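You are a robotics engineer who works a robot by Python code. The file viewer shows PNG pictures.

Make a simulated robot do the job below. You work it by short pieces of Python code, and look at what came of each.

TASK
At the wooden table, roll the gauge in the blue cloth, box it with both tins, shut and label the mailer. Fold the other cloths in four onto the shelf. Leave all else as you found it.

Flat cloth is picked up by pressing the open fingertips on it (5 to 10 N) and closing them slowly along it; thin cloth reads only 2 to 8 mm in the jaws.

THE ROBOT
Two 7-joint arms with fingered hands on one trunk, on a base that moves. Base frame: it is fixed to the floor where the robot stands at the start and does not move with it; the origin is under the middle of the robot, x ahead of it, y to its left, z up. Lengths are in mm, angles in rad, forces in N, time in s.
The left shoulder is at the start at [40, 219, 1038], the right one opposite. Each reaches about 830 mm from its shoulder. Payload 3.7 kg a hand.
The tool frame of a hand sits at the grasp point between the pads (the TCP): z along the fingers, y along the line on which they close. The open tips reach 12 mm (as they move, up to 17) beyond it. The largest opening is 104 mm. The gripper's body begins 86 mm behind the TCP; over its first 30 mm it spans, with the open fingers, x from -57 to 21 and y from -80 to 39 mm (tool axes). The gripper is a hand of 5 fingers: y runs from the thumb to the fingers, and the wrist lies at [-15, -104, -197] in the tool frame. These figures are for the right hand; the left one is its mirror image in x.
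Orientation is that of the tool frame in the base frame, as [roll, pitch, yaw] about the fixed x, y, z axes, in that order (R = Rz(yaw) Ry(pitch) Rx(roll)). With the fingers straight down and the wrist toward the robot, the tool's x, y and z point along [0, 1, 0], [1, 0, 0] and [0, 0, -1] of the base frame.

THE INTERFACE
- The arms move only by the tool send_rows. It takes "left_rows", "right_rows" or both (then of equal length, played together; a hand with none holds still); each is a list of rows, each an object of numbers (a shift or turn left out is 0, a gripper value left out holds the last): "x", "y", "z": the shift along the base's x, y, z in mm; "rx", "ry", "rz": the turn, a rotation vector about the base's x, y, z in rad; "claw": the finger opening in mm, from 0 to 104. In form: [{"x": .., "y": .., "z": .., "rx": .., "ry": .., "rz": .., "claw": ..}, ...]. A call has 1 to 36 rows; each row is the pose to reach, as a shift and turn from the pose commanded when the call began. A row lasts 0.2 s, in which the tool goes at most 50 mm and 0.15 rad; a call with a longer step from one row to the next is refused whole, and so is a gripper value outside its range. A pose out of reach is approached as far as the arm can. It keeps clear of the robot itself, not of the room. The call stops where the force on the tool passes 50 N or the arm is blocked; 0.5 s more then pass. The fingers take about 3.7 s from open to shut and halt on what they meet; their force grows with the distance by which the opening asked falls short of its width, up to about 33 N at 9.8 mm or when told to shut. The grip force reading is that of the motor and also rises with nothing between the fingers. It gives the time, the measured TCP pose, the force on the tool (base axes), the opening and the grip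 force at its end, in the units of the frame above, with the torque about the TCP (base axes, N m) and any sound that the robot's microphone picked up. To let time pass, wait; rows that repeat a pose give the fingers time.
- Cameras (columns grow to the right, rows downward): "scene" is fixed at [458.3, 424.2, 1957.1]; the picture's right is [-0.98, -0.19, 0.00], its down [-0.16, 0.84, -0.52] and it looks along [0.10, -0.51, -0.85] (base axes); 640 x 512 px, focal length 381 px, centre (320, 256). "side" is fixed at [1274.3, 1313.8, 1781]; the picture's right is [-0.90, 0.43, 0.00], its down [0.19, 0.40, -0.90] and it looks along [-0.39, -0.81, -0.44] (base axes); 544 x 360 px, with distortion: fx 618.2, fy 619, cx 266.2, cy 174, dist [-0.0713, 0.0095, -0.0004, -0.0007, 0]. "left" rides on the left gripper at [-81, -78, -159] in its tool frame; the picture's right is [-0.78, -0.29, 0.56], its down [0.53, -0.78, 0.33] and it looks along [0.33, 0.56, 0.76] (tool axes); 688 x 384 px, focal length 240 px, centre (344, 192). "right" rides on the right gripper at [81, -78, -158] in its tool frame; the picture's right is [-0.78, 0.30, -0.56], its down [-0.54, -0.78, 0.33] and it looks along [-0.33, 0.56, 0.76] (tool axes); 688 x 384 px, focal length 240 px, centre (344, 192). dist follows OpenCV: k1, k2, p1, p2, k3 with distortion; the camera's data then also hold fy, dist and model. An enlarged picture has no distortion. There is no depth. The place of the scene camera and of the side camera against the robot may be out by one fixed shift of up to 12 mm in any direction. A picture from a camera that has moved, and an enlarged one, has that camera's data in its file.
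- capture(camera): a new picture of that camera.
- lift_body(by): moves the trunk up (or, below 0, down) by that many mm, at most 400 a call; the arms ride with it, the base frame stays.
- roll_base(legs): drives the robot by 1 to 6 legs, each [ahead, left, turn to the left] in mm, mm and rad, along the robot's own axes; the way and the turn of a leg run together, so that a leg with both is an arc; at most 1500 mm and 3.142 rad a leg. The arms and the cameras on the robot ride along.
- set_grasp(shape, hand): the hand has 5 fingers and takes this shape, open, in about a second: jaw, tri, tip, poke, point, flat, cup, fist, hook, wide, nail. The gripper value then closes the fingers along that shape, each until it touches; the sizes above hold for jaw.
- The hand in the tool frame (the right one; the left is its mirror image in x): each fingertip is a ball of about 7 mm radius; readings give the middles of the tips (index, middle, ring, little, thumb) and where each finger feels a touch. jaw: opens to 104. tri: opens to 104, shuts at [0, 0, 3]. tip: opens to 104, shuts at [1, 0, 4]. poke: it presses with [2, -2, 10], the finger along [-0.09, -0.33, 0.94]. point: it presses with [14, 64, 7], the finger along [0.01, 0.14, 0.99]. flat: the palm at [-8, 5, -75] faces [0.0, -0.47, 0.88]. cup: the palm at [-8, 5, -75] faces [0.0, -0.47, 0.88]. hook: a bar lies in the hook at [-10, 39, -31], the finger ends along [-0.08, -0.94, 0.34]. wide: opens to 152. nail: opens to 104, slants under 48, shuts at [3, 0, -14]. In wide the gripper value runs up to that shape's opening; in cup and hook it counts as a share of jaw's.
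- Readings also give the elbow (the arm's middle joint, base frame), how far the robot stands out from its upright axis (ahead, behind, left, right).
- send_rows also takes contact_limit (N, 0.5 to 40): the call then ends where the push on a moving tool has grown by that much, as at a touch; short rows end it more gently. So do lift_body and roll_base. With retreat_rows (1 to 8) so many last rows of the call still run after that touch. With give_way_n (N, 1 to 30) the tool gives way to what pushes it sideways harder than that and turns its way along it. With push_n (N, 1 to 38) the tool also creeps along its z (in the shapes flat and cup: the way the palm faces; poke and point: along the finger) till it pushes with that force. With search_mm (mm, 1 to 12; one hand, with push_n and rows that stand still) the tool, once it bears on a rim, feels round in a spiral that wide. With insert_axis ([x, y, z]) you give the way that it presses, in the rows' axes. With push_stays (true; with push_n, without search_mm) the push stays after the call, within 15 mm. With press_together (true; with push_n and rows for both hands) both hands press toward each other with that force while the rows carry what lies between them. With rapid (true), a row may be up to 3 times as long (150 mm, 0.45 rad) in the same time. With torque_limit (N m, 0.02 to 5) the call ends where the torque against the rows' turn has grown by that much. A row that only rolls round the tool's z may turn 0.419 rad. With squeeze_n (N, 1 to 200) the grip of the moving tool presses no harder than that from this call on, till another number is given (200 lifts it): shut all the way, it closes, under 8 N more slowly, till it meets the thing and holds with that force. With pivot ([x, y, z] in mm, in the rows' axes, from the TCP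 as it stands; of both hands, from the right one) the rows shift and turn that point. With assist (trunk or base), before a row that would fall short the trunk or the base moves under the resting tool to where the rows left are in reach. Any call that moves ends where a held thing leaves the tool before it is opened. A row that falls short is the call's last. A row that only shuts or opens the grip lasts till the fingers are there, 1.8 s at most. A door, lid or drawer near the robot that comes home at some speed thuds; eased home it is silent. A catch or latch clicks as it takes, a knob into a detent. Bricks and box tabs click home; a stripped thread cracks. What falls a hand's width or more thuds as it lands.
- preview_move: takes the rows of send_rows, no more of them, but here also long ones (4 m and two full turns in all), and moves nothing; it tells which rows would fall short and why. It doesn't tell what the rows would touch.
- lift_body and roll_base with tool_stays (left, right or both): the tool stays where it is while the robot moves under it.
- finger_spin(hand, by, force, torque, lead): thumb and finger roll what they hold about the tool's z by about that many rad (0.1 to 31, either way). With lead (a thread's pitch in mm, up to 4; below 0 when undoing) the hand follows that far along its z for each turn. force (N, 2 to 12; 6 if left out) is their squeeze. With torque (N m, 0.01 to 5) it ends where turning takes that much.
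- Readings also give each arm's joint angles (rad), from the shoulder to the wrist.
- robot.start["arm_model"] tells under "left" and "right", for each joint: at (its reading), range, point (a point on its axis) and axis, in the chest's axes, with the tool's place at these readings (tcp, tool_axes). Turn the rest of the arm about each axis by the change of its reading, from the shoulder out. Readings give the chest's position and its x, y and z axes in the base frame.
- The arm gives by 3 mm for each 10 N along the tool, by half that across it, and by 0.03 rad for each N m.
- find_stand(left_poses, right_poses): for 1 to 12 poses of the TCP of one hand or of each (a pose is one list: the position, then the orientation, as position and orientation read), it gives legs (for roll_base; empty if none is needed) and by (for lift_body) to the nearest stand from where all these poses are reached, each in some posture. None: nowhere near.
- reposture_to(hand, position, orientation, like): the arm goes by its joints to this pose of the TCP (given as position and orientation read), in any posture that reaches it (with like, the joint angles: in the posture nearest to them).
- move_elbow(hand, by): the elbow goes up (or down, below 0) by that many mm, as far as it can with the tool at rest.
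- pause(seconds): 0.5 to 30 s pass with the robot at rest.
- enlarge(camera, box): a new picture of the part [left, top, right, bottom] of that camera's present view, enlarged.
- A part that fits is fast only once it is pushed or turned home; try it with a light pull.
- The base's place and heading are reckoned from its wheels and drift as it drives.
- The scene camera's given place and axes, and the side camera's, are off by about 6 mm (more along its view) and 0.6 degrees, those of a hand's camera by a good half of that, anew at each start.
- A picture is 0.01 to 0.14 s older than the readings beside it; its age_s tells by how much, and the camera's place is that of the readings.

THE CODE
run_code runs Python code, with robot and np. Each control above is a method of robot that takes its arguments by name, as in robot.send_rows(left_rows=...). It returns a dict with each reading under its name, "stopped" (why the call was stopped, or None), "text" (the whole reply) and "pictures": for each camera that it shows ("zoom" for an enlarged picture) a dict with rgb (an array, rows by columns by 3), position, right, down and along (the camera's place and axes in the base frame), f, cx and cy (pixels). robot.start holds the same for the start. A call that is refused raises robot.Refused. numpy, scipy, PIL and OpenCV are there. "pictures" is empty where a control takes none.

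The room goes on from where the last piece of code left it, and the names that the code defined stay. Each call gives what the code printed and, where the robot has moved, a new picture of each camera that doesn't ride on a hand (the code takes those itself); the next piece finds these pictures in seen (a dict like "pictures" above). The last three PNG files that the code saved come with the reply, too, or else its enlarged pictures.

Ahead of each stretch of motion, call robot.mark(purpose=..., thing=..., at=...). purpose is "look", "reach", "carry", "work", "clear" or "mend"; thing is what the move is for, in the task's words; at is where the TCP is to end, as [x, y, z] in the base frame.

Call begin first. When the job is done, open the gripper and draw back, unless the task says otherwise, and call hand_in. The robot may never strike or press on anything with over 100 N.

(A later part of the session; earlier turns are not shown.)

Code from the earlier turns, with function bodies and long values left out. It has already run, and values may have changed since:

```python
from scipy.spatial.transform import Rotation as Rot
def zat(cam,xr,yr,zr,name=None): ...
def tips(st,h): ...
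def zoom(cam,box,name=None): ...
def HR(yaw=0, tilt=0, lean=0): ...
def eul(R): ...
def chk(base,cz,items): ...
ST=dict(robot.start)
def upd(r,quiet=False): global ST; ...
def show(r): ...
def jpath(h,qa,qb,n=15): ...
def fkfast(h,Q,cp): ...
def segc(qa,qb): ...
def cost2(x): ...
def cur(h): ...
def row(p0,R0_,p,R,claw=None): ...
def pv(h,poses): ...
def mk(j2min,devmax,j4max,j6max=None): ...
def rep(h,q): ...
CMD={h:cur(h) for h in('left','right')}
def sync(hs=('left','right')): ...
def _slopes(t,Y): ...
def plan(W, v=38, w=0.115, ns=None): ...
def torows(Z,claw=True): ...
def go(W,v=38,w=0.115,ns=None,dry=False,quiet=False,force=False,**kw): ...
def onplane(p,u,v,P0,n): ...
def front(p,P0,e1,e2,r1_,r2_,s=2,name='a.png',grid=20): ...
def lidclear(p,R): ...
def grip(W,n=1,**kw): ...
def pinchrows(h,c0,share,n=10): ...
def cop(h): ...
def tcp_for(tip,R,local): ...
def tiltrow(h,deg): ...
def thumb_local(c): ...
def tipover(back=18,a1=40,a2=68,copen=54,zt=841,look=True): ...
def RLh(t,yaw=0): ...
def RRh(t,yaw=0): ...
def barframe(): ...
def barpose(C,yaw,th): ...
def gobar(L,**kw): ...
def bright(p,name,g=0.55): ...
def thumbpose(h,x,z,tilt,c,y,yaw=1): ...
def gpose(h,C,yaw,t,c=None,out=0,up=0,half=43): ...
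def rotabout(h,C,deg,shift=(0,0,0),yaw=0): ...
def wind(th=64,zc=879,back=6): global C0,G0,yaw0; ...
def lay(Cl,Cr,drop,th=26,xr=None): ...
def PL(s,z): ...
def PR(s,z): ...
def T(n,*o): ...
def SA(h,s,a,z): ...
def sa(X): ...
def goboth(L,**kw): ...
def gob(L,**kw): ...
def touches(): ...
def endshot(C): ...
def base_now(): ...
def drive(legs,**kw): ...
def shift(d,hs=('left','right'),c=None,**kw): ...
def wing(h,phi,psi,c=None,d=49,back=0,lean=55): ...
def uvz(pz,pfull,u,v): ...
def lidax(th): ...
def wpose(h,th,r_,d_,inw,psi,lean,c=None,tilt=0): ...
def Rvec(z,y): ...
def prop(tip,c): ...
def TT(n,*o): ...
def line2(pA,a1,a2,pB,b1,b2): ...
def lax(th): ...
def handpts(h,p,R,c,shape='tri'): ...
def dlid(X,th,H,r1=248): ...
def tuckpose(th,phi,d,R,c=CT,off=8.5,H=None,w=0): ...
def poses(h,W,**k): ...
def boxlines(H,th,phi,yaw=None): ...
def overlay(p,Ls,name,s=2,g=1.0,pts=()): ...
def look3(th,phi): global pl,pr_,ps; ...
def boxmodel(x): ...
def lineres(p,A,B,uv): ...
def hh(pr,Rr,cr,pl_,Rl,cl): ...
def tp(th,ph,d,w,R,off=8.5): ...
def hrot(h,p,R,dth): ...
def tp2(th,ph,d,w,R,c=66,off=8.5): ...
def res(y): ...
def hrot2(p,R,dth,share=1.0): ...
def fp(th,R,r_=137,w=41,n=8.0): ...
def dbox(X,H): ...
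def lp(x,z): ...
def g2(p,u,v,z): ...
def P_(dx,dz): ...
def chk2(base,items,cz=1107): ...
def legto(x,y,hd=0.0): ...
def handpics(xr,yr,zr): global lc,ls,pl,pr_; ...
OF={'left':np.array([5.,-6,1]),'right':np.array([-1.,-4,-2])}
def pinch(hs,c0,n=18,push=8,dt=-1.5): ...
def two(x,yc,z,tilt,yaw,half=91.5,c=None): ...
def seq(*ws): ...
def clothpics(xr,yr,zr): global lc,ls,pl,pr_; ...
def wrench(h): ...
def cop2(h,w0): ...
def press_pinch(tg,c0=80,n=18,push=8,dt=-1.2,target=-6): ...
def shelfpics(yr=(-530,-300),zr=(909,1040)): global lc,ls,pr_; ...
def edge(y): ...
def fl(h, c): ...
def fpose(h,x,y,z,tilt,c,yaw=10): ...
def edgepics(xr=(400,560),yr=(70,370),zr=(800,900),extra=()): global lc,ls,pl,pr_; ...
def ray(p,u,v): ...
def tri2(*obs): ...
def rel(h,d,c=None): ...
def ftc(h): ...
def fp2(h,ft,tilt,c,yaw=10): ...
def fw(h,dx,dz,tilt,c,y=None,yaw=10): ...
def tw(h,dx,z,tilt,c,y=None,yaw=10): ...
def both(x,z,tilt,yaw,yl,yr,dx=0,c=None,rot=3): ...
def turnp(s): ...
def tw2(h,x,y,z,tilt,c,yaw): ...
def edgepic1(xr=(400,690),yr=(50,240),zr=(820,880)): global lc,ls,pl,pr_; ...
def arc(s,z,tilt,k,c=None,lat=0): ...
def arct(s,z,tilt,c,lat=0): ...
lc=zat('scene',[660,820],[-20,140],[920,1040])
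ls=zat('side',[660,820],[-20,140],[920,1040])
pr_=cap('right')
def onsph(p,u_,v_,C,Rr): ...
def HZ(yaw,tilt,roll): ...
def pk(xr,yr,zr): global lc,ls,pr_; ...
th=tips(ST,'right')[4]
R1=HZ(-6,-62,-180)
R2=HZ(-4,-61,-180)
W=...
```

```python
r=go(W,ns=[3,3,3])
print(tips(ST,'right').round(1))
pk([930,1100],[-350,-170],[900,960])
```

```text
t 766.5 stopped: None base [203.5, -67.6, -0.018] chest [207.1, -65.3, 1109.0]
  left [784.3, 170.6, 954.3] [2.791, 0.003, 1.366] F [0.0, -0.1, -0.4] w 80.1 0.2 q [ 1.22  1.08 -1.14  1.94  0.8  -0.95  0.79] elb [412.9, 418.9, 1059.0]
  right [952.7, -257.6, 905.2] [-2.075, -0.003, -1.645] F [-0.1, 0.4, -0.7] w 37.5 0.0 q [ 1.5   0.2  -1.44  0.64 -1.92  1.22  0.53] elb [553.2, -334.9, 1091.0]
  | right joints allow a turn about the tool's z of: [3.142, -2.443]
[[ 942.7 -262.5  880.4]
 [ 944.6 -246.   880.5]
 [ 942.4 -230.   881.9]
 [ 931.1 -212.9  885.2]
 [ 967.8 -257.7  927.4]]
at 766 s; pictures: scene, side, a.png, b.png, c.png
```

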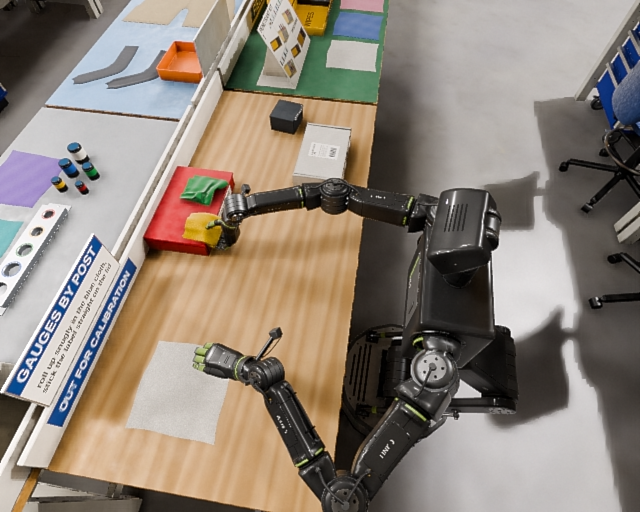

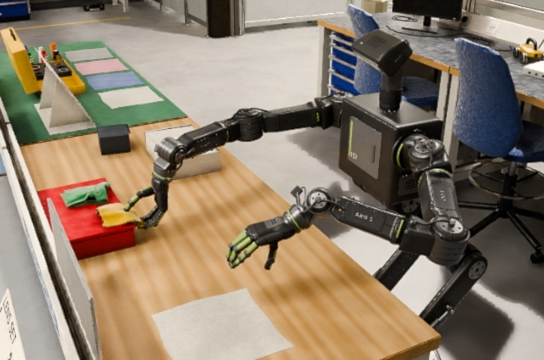

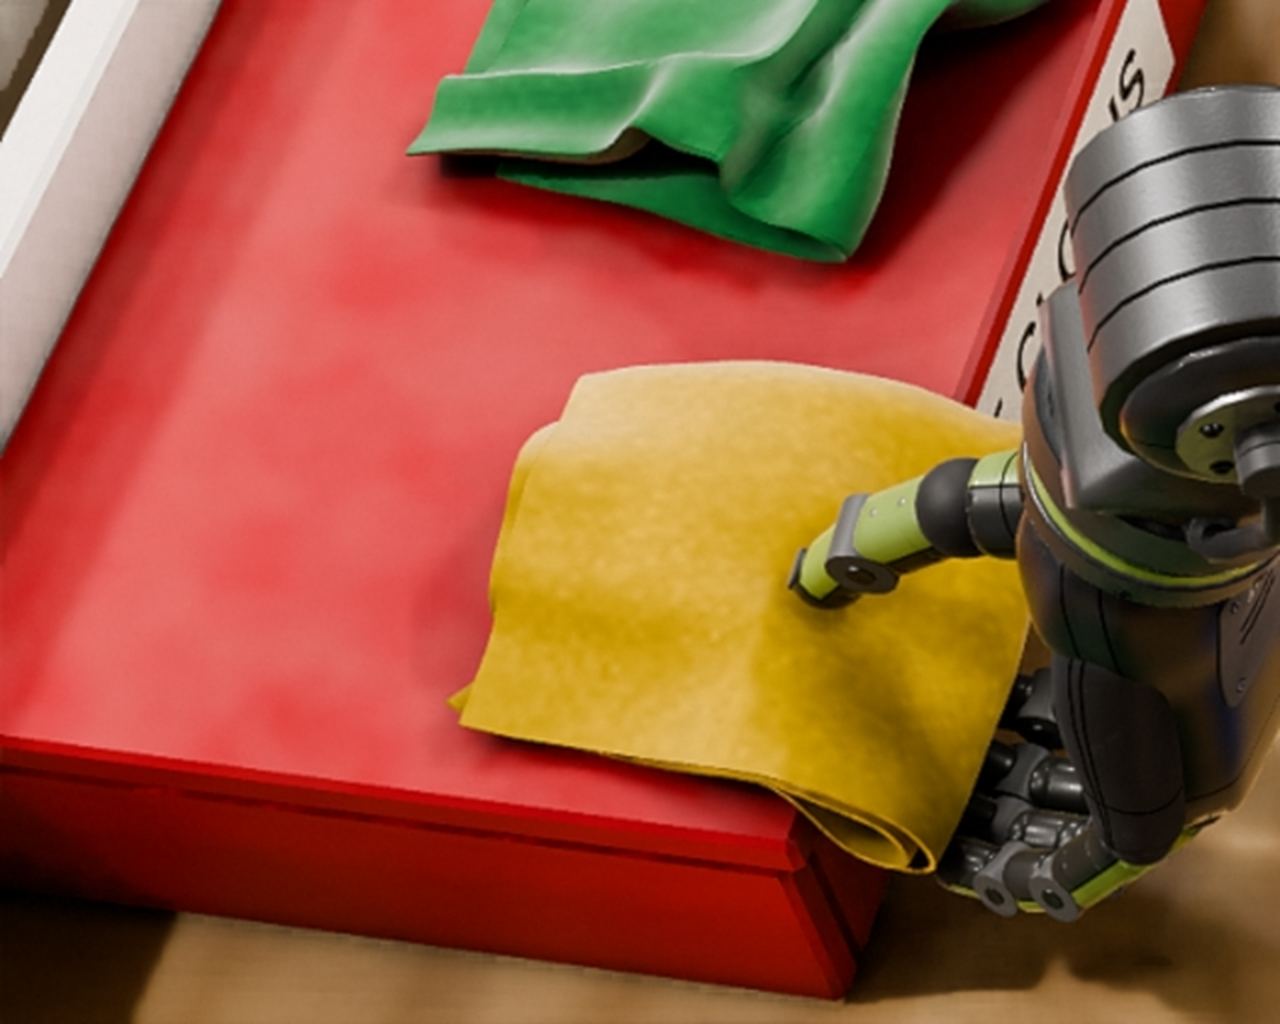

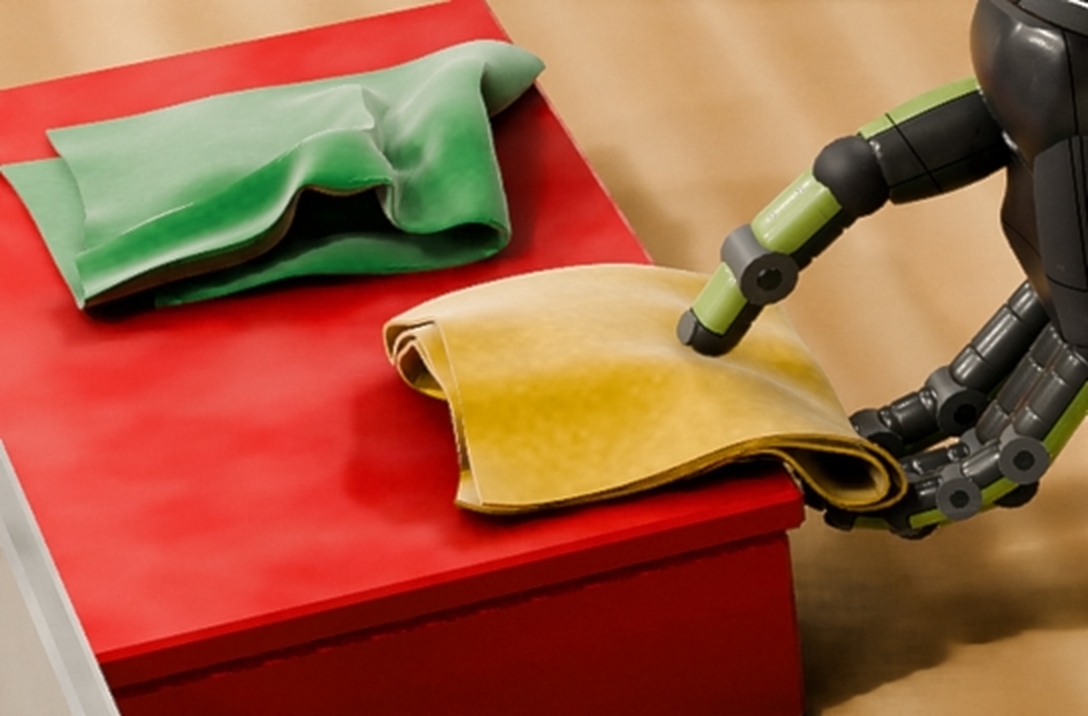

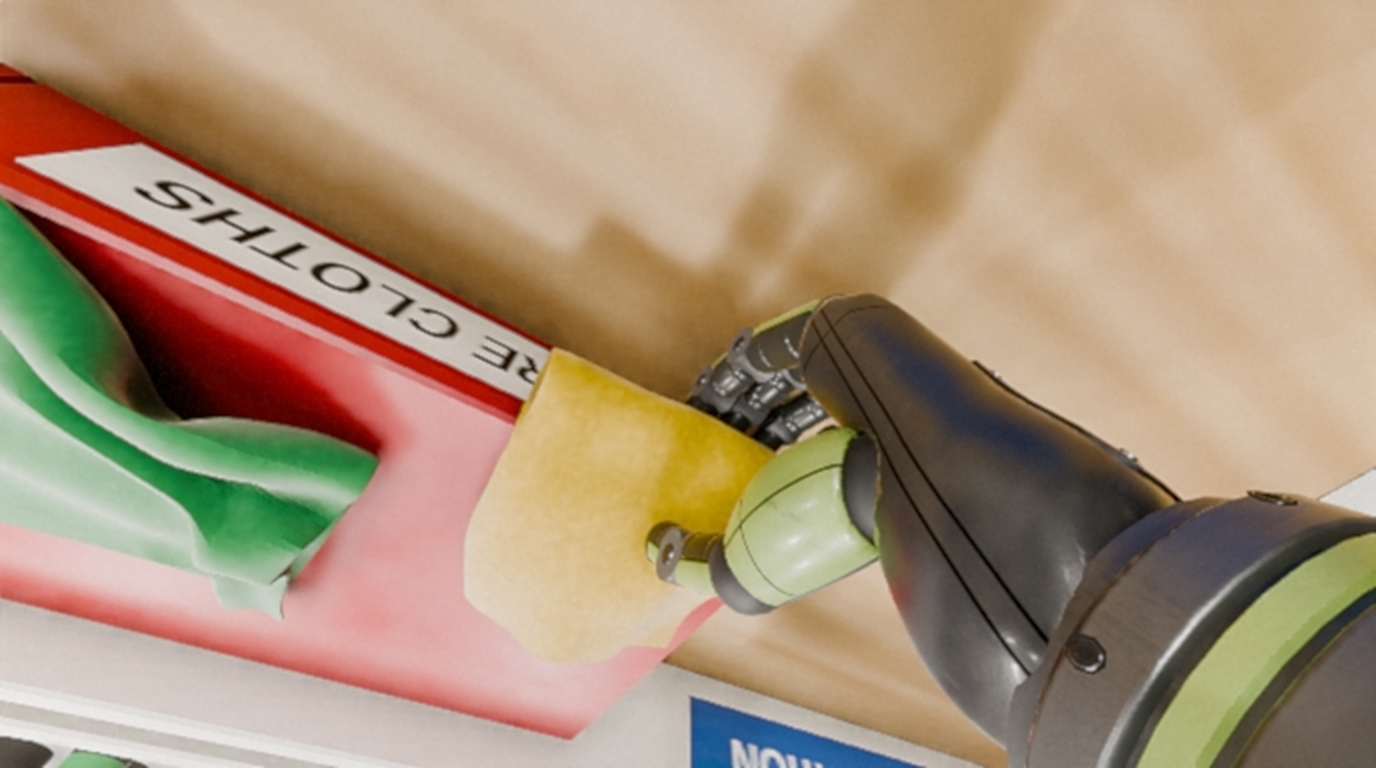

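```python
robot.mark(purpose="carry",thing="yellow cloth",at=[965,-257,892])
th=tips(ST,'right')[4];R2=CMD['right'][1];w0=wrench('right')
r=go({'right':[(tcp_for(th+[1,0,-13],R2,thumb_local(44)),R2,44)]},ns=[7],contact_limit=2)
print(tips(ST,'right').round(1),wrench('right')[0]-w0[0])
```

```text
t 768.5 stopped: stopped in row 7 (right hand): the force on the tool changed by as much as was asked; the commanded pose now lies on the row's line, as far along as the tool got base [203.5, -67.6, -0.018] chest [206.8, -65.2, 1109.0]
  left [784.3, 170.6, 954.4] [2.791, 0.003, 1.366] F [-0.1, 0.1, -0.5] w 80.1 0.1 q [ 1.22  1.08 -1.14  1.93  0.8  -0.95  0.79] elb [412.9, 418.9, 1059.0]
  right [952.6, -256.8, 892.3] [-2.074, -0.002, -1.643] F [-0.3, 0.9, 0.8] w 44.0 0.0 q [ 1.48  0.19 -1.44  0.63 -1.92  1.2   0.53] elb [553.1, -334.0, 1084.1]
  | right joints allow a turn about the tool's z of: [3.142, -2.443]
  | stopped in row 7 (right hand): the force on the tool changed by as much as was asked; the commanded pose now lies on the row's line, as far along as the tool got
[[ 941.9 -262.5  864.6]
 [ 942.9 -245.4  865.1]
 [ 940.4 -227.7  866.4]
 [ 930.2 -211.9  871.2]
 [ 969.7 -258.1  917.6]] [-0.2  0.5  1.5]
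at 768 s; pictures: scene, side
```

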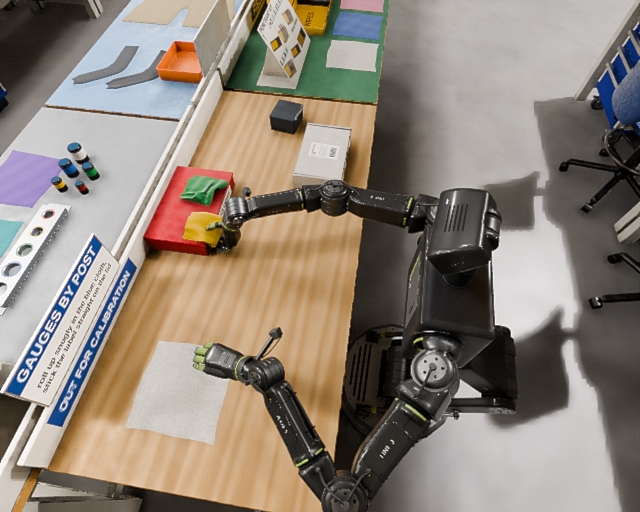

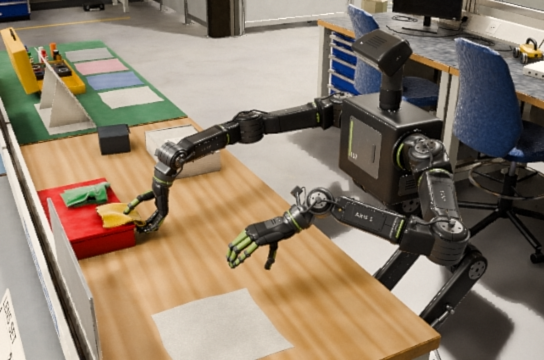

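```python
p0,R0_=CMD['right']
r=go({'right':[(p0+[15,0,-1.2],R0_,None)]},ns=[4],quiet=True)
print(ST['right_contact_force'])
robot.mark(purpose="clear",thing="yellow cloth",at=[895,-275,930])
W={'right':[(p0+[13,0,6],R0_,50),(p0+[-25,-2,12],R0_,56),(p0+[-70,-12,45],HZ(-2,-62,-170),56)]}
r=go(W,v=20,ns=[2,2,3])
pk([930,1130],[-490,-170],[900,960])
```

```text
[-1.0, 0.5, 4.1]
t 772.3 stopped: None base [203.5, -67.6, -0.018] chest [206.7, -65.6, 1108.8]
  left [784.3, 170.1, 954.4] [2.791, 0.003, 1.366] F [-0.2, 0.1, -0.4] w 80.1 0.1 q [ 1.22  1.08 -1.14  1.93  0.8  -0.95  0.79] elb [413.1, 419.1, 1059.1]
  right [882.7, -268.2, 937.1] [-2.069, 0.15, -1.685] F [0.0, 0.5, -0.4] w 54.9 0.0 q [ 1.5   0.54 -1.38  1.26 -1.89  1.29  0.86] elb [519.1, -436.9, 1092.0]
  | right joints allow a turn about the tool's z of: [2.967, -2.618]
at 772 s; pictures: scene, side, a.png, b.png, c.png
```

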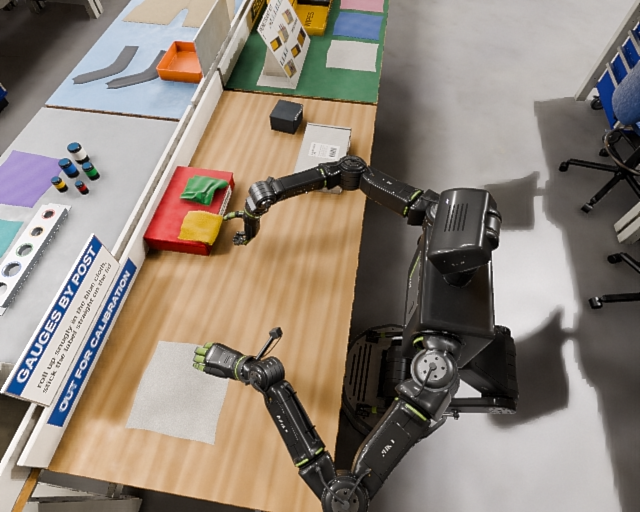

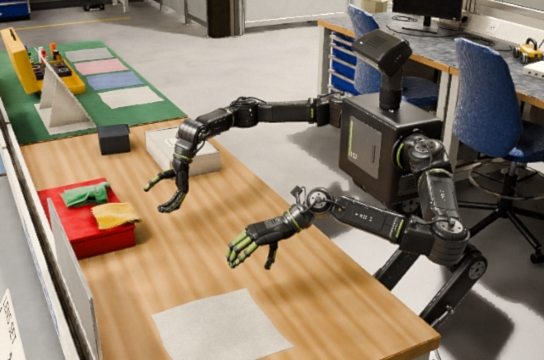

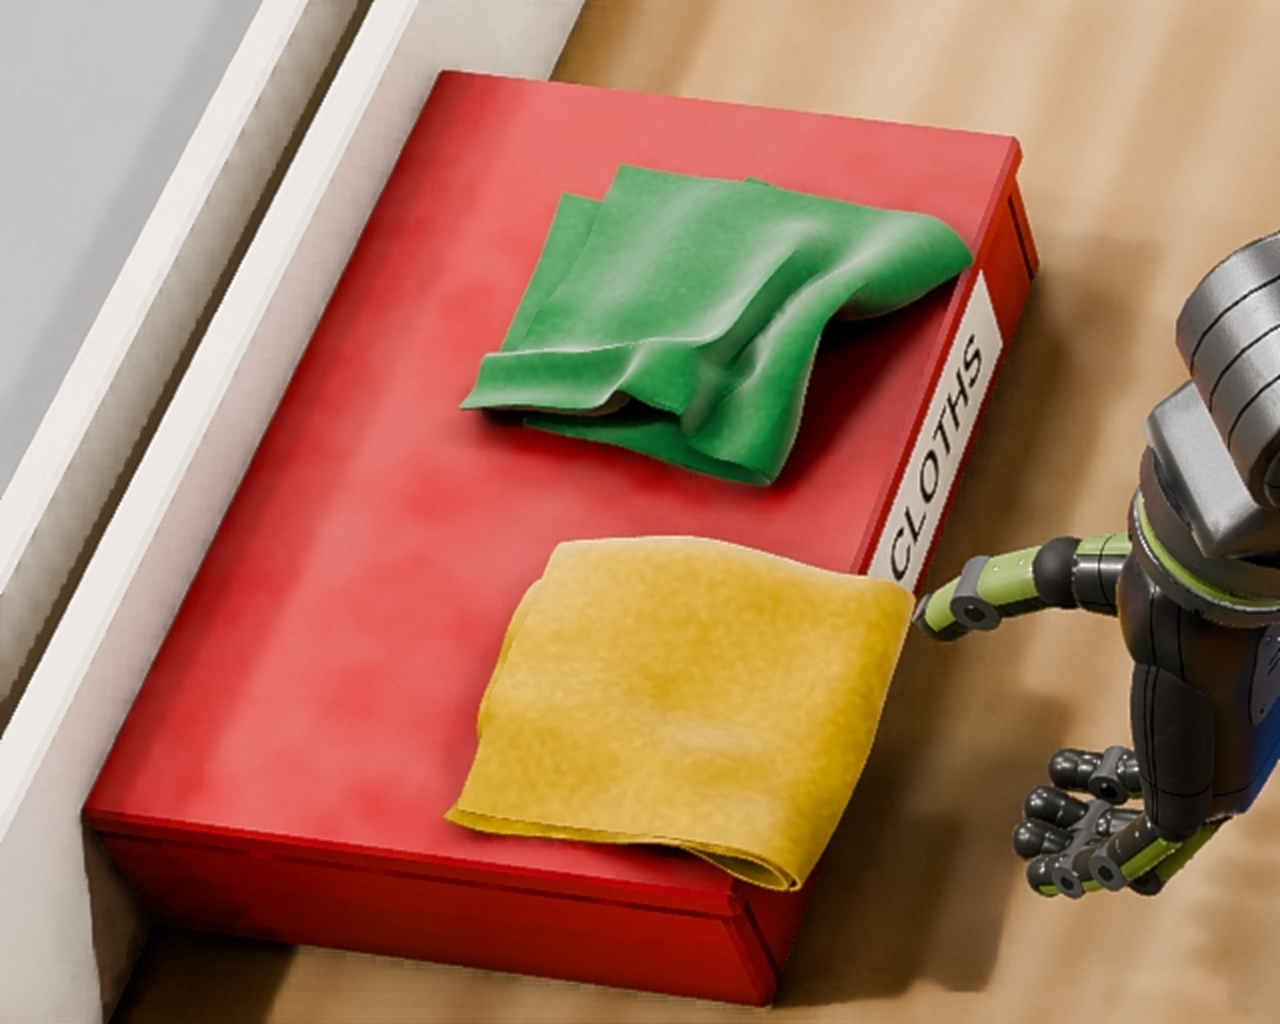

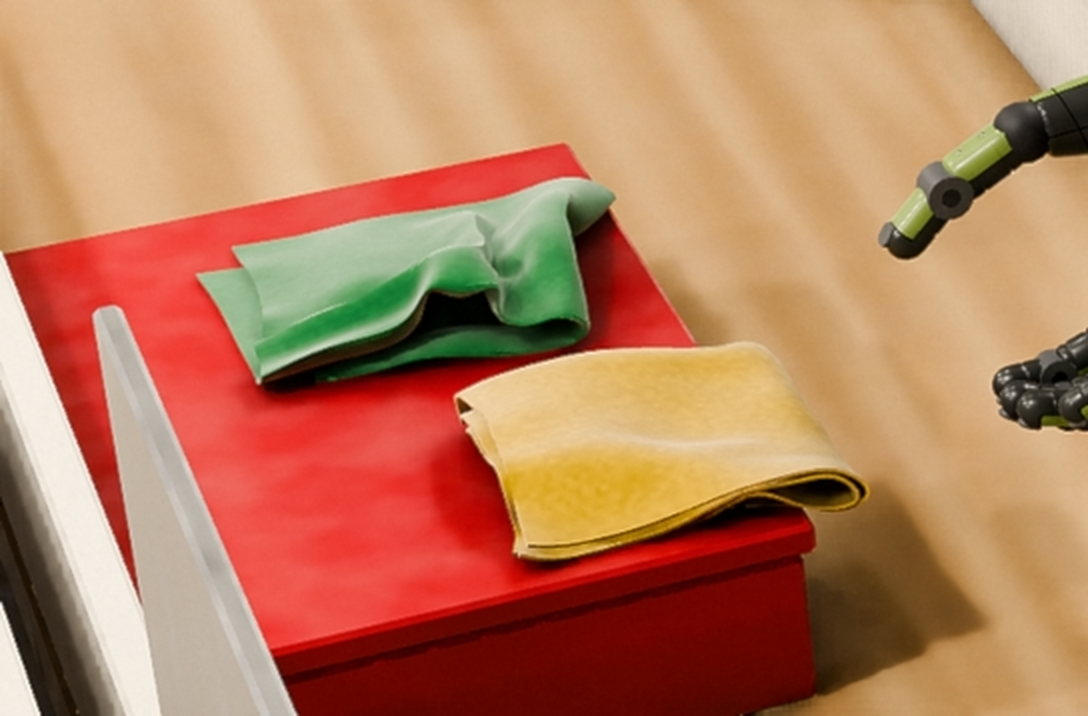

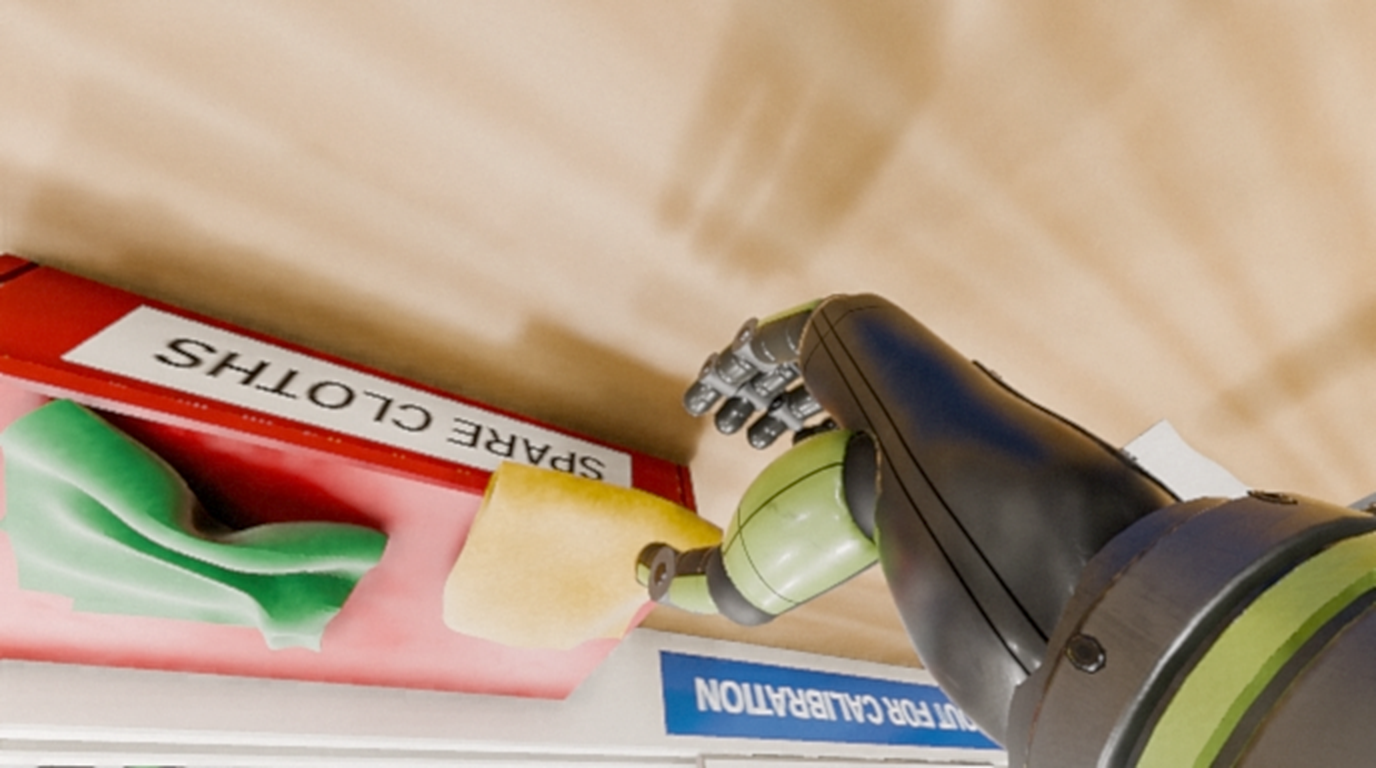

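```python
z=zat('right',[970,1060],[-490,-340],[909,940]);overlay(z,[],'a.png',g=0.6,pts=[np.array([1012,-412,909.])+[-4,-4,-3],np.array([1012,-412,925.])+[-4,-4,-3]])
z=zat('scene',[960,1070],[-490,-340],[909,940]);overlay(z,[],'b.png',g=0.5,pts=[np.array([1012,-412,909.]),np.array([1012,-412,925.])])
for h,a_,b_ in(('thumb',(935,620),(902,240)),):
    X,e_=tri2((lc,*a_),(ls,*b_));print(X,e_,tips(ST,'right')[4]-X)
```

```text
[ 907.5  -261.95  973.01] [0.2, 0.2] [ -5.98 -13.64  -6.92]
at 772 s; pictures: a.png, b.png
```

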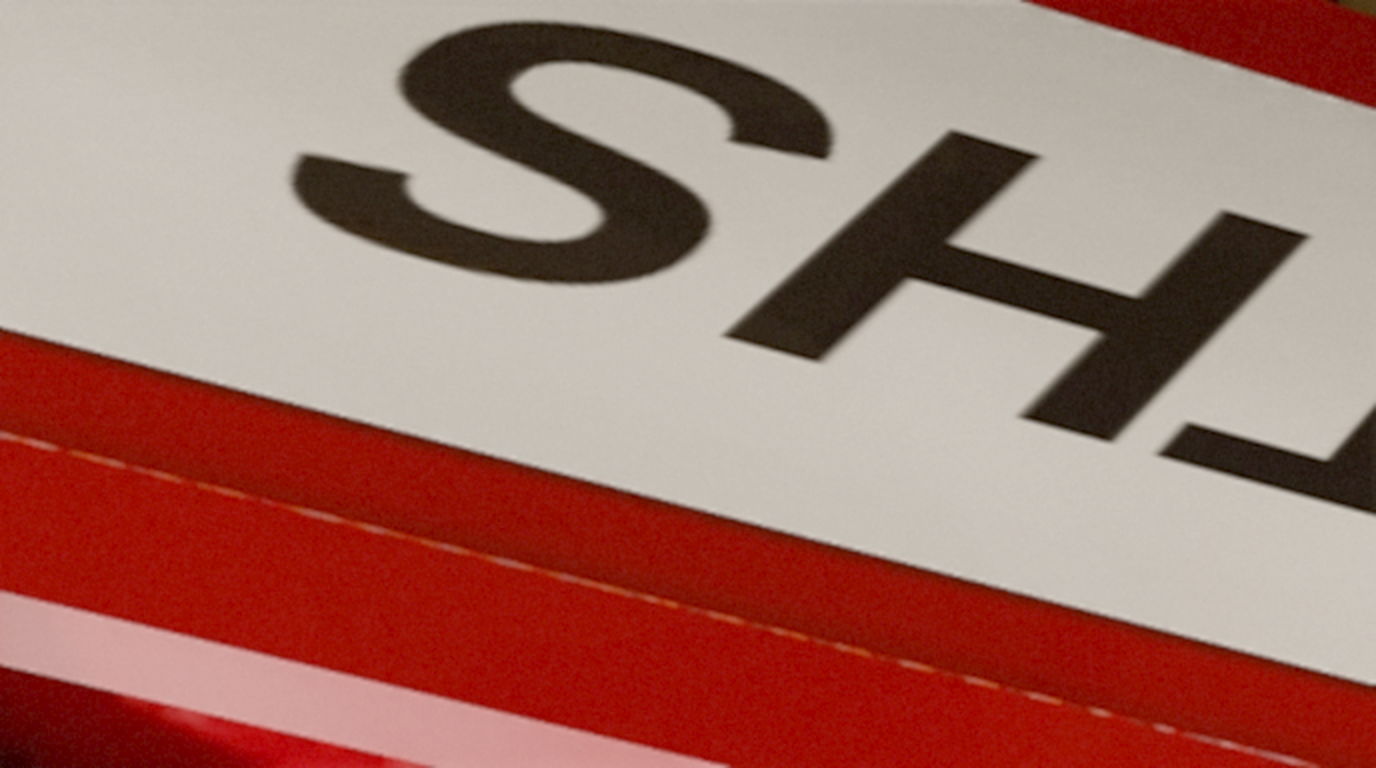

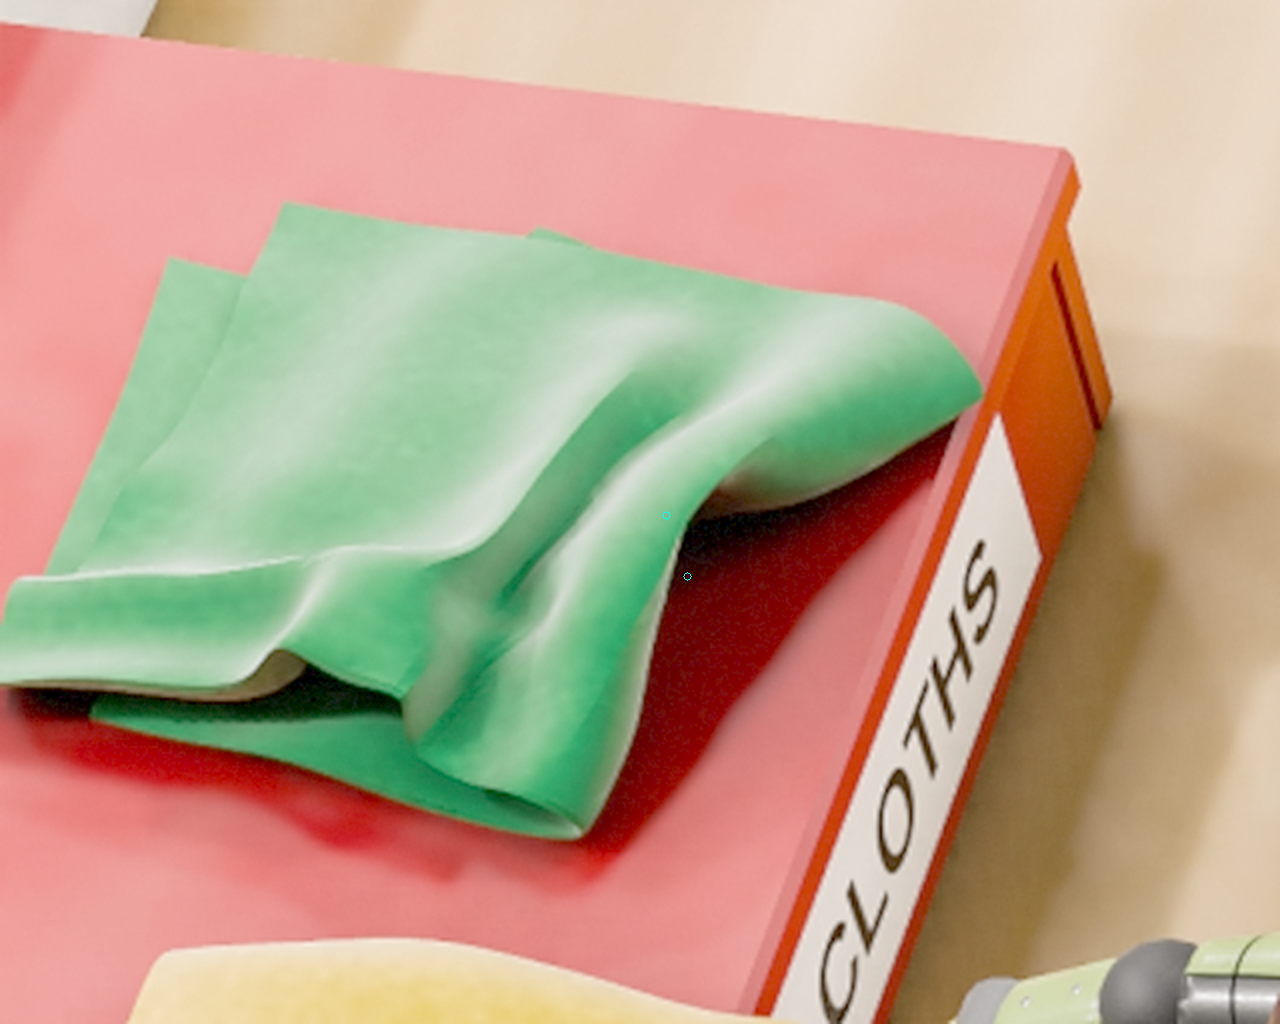

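```python
robot.mark(purpose="mend",thing="green cloth",at=[1030,-416,935])
OF['right']=np.array([-3.,-4,-3])
W={'right':[(np.array([872,-320,990.]),HZ(0,-58,-110),54),(np.array([895,-385,988.]),HZ(2,-52,-48),52),tw2('right',925,-413,930,-47,50,4),tw2('right',962,-414,923,-46,50,4)]}
print(go(W,v=30,w=0.135,dry=True))
r=go(W,v=30,w=0.135)
def shelfpic1(xr=(940,1140),yr=(-490,-320),zr=(900,980)):
    global lc,ls,pr_
    P=tips(ST,'right')[[0,1,4]]-OF['right']
    lc=zat('scene',xr,yr,zr);ls=zat('side',xr,yr,zr);overlay(lc,[],'a.png',pts=P);overlay(ls,[],'b.png',pts=P)
    pr_=zoom('right',[220,150,460,330]);overlay(pr_,[],'c.png',g=0.55)
shelfpic1()
```

```text
rows 26 every row is in reach
True
t 778.1 stopped: None base [203.5, -67.6, -0.018] chest [206.4, -66.2, 1109.6]
  left [783.9, 169.7, 954.8] [2.791, 0.001, 1.366] F [-0.1, 0.1, -0.2] w 80.1 0.1 q [ 1.22  1.08 -1.14  1.94  0.8  -0.95  0.8 ] elb [413.1, 419.0, 1060.2]
  right [979.1, -417.0, 945.3] [2.337, 0.001, 1.638] F [-0.2, 0.6, -0.6] w 51.0 0.1 q [ 0.9   0.38 -0.15  0.98 -2.34  0.45  2.73] elb [480.9, -405.9, 940.8]
  | right joints allow a turn about the tool's z of: [0.175, -0.698]
at 778 s; pictures: scene, side, a.png, b.png, c.png
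```

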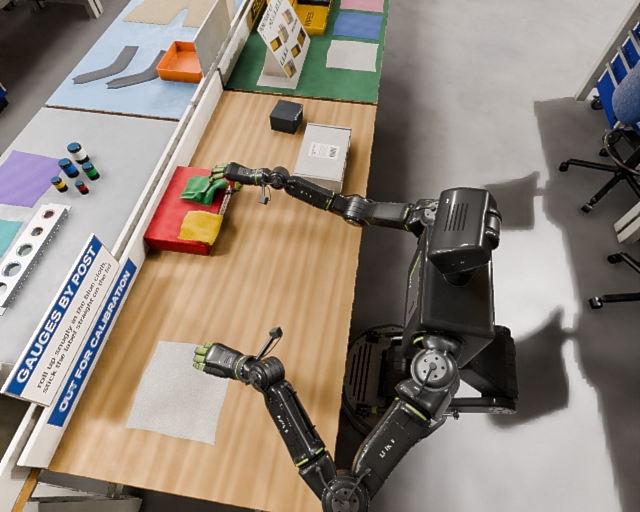

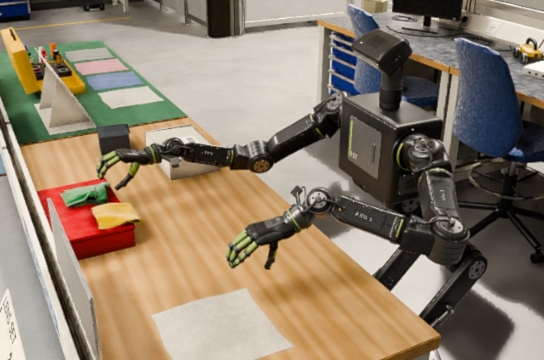

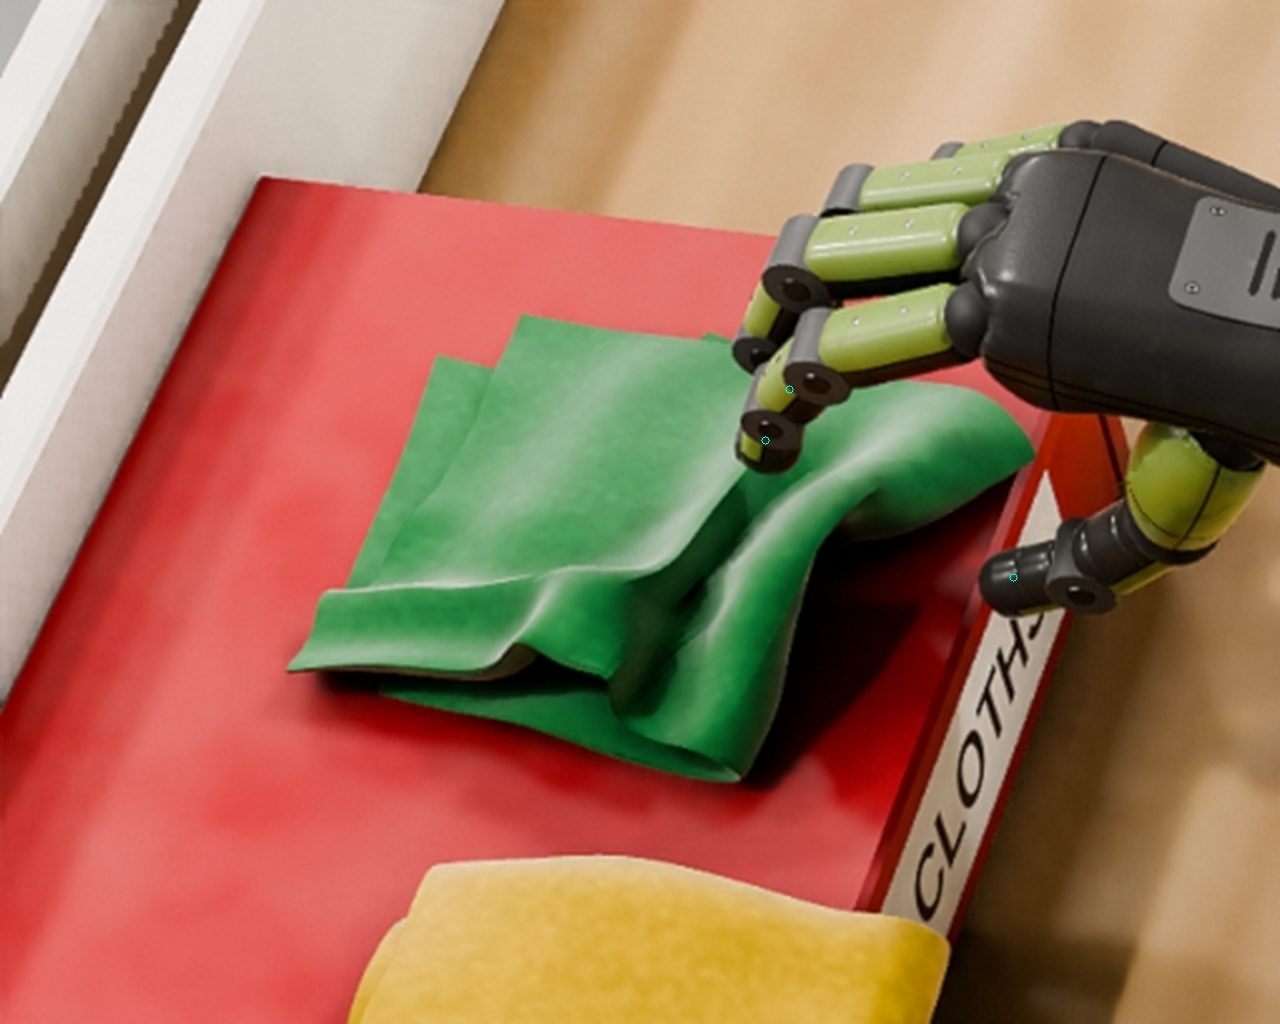

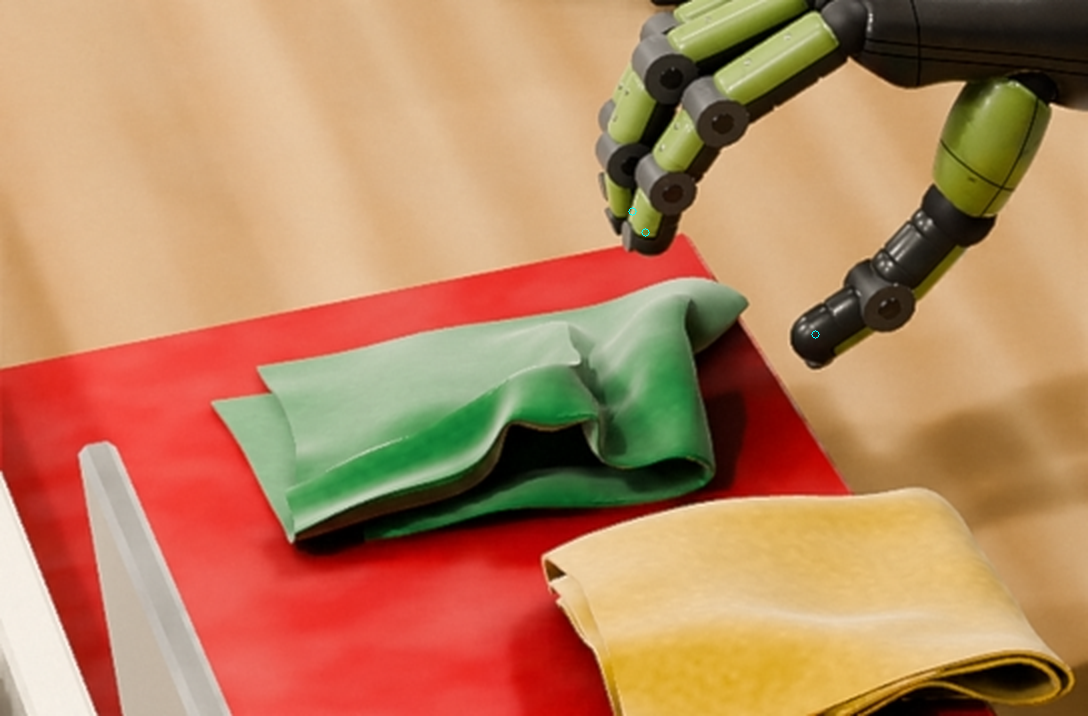

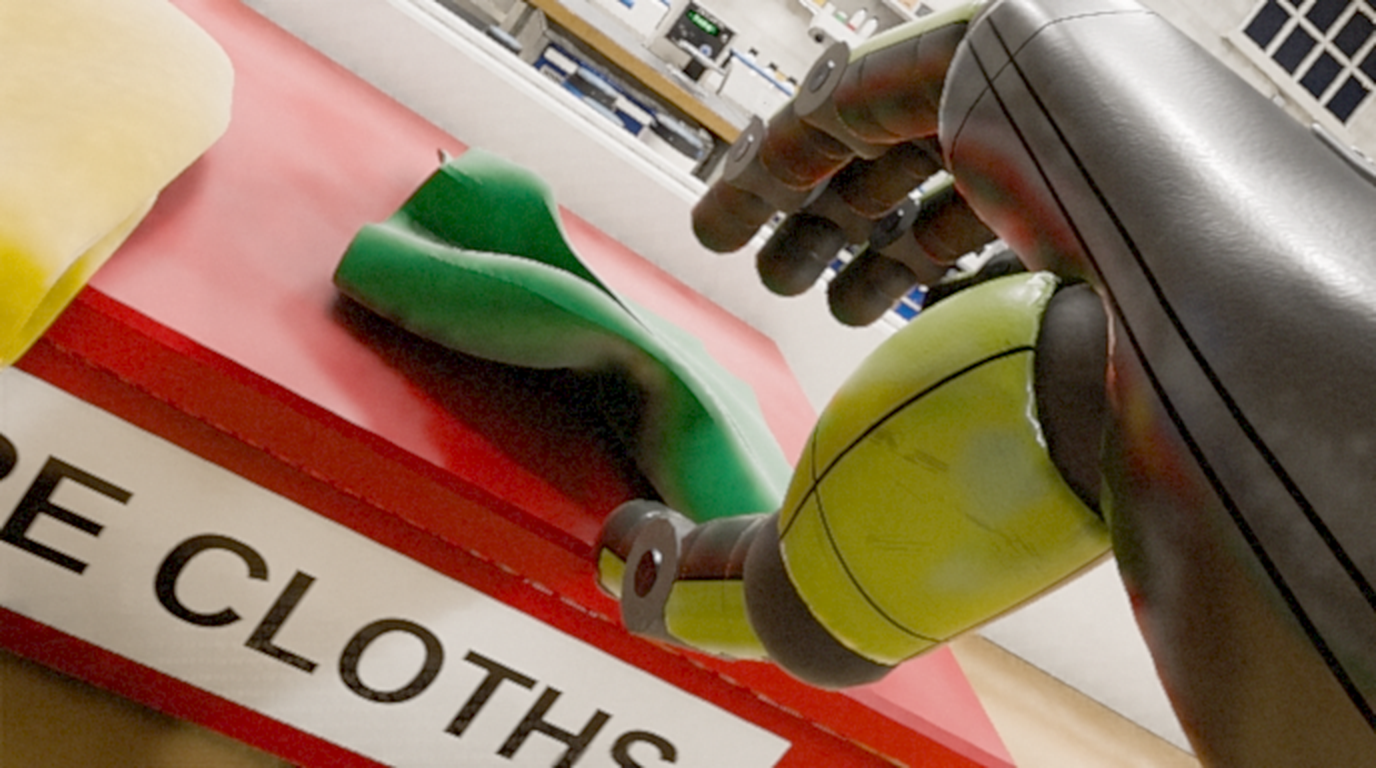

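```python
def pv(h,ws):
    p0,R0_=CMD[h];rows=[]
    for p,R in ws:
        d=np.array(p,float)-p0;rv=Rot.from_matrix(R@R0_.T).as_rotvec()
        rows.append(dict(x=float(d[0]),y=float(d[1]),z=float(d[2]),rx=float(rv[0]),ry=float(rv[1]),rz=float(rv[2])))
    t=robot.preview_move(**{h+'_rows':rows})['text'];print('\n'.join(l for l in t.split('\n') if not l.startswith(('time_s','left_','right_','trunk travel','robot x','stands out','chest','left joints','right joints'))))
a=tw2('right',1022,-412,919,-46,46,4)
pv('right',[(a[0],a[1]),([1030,-416,935],HR(4,-46,0)),([1000,-400,1040],HR(4,-46,0)),([680,-150,1000],HR(2,-15,0)),([680,-150,930],HR(2,-5,0)),([780,-150,868],HR(2,12,0))])
pv('right',[([960,-270,930],HR(2,-35,0)),([1010,-270,900],HR(2,-35,0)),([1010,-510,900],HR(2,-35,0))])
```

```text
right hand would fall short: row 1 (row 1: the arm is stretched; short by 5.0 mm and 0.0 rad; another posture of the arm reaches the last pose; with assist the robot looks for a place from which the rows are in reach)
right fingertips at the last pose, as now bent (base frame): [[811.0, -143.0, 857.0], [812.0, -160.0, 857.0], [813.0, -177.0, 861.0], [818.0, -190.0, 873.0], [746.0, -151.0, 872.0]]
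right hand would fall short: row 1, 2, 3 (row 1: joint 5, 7 at its end (1 is at the shoulder); short by 51.0 mm and 0.07 rad; no clear posture reaches the last pose from here; it does with the base 100.0 mm ahead and 0.0 to the left; with assist the robot looks for a place from which the rows are in reach)
right fingertips at the last pose, as now bent (base frame): [[1039.0, -503.0, 916.0], [1039.0, -520.0, 916.0], [1038.0, -537.0, 919.0], [1033.0, -551.0, 930.0], [984.0, -511.0, 878.0]]
at 778 s; pictures: scene, side
```

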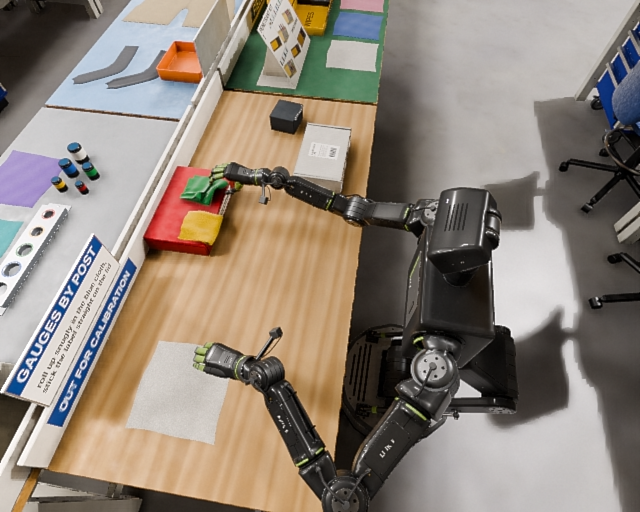

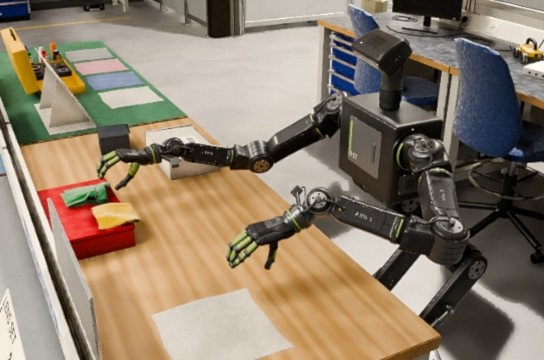

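```python
import time
shelfpic1(xr=(920,1160),yr=(-530,-180),zr=(900,980))
show(ST) if 'text' in ST else None
```

```text
t 778.1 stopped: None base [203.5, -67.6, -0.018] chest [206.4, -66.2, 1109.6]
  left [783.9, 169.7, 954.8] [2.791, 0.001, 1.366] F [-0.1, 0.1, -0.2] w 80.1 0.1 q [ 1.22  1.08 -1.14  1.94  0.8  -0.95  0.8 ] elb [413.1, 419.0, 1060.2]
  right [979.1, -417.0, 945.3] [2.337, 0.001, 1.638] F [-0.2, 0.6, -0.6] w 51.0 0.1 q [ 0.9   0.38 -0.15  0.98 -2.34  0.45  2.73] elb [480.9, -405.9, 940.8]
  | right joints allow a turn about the tool's z of: [0.175, -0.698]
at 778 s; pictures: a.png, b.png, c.png
```

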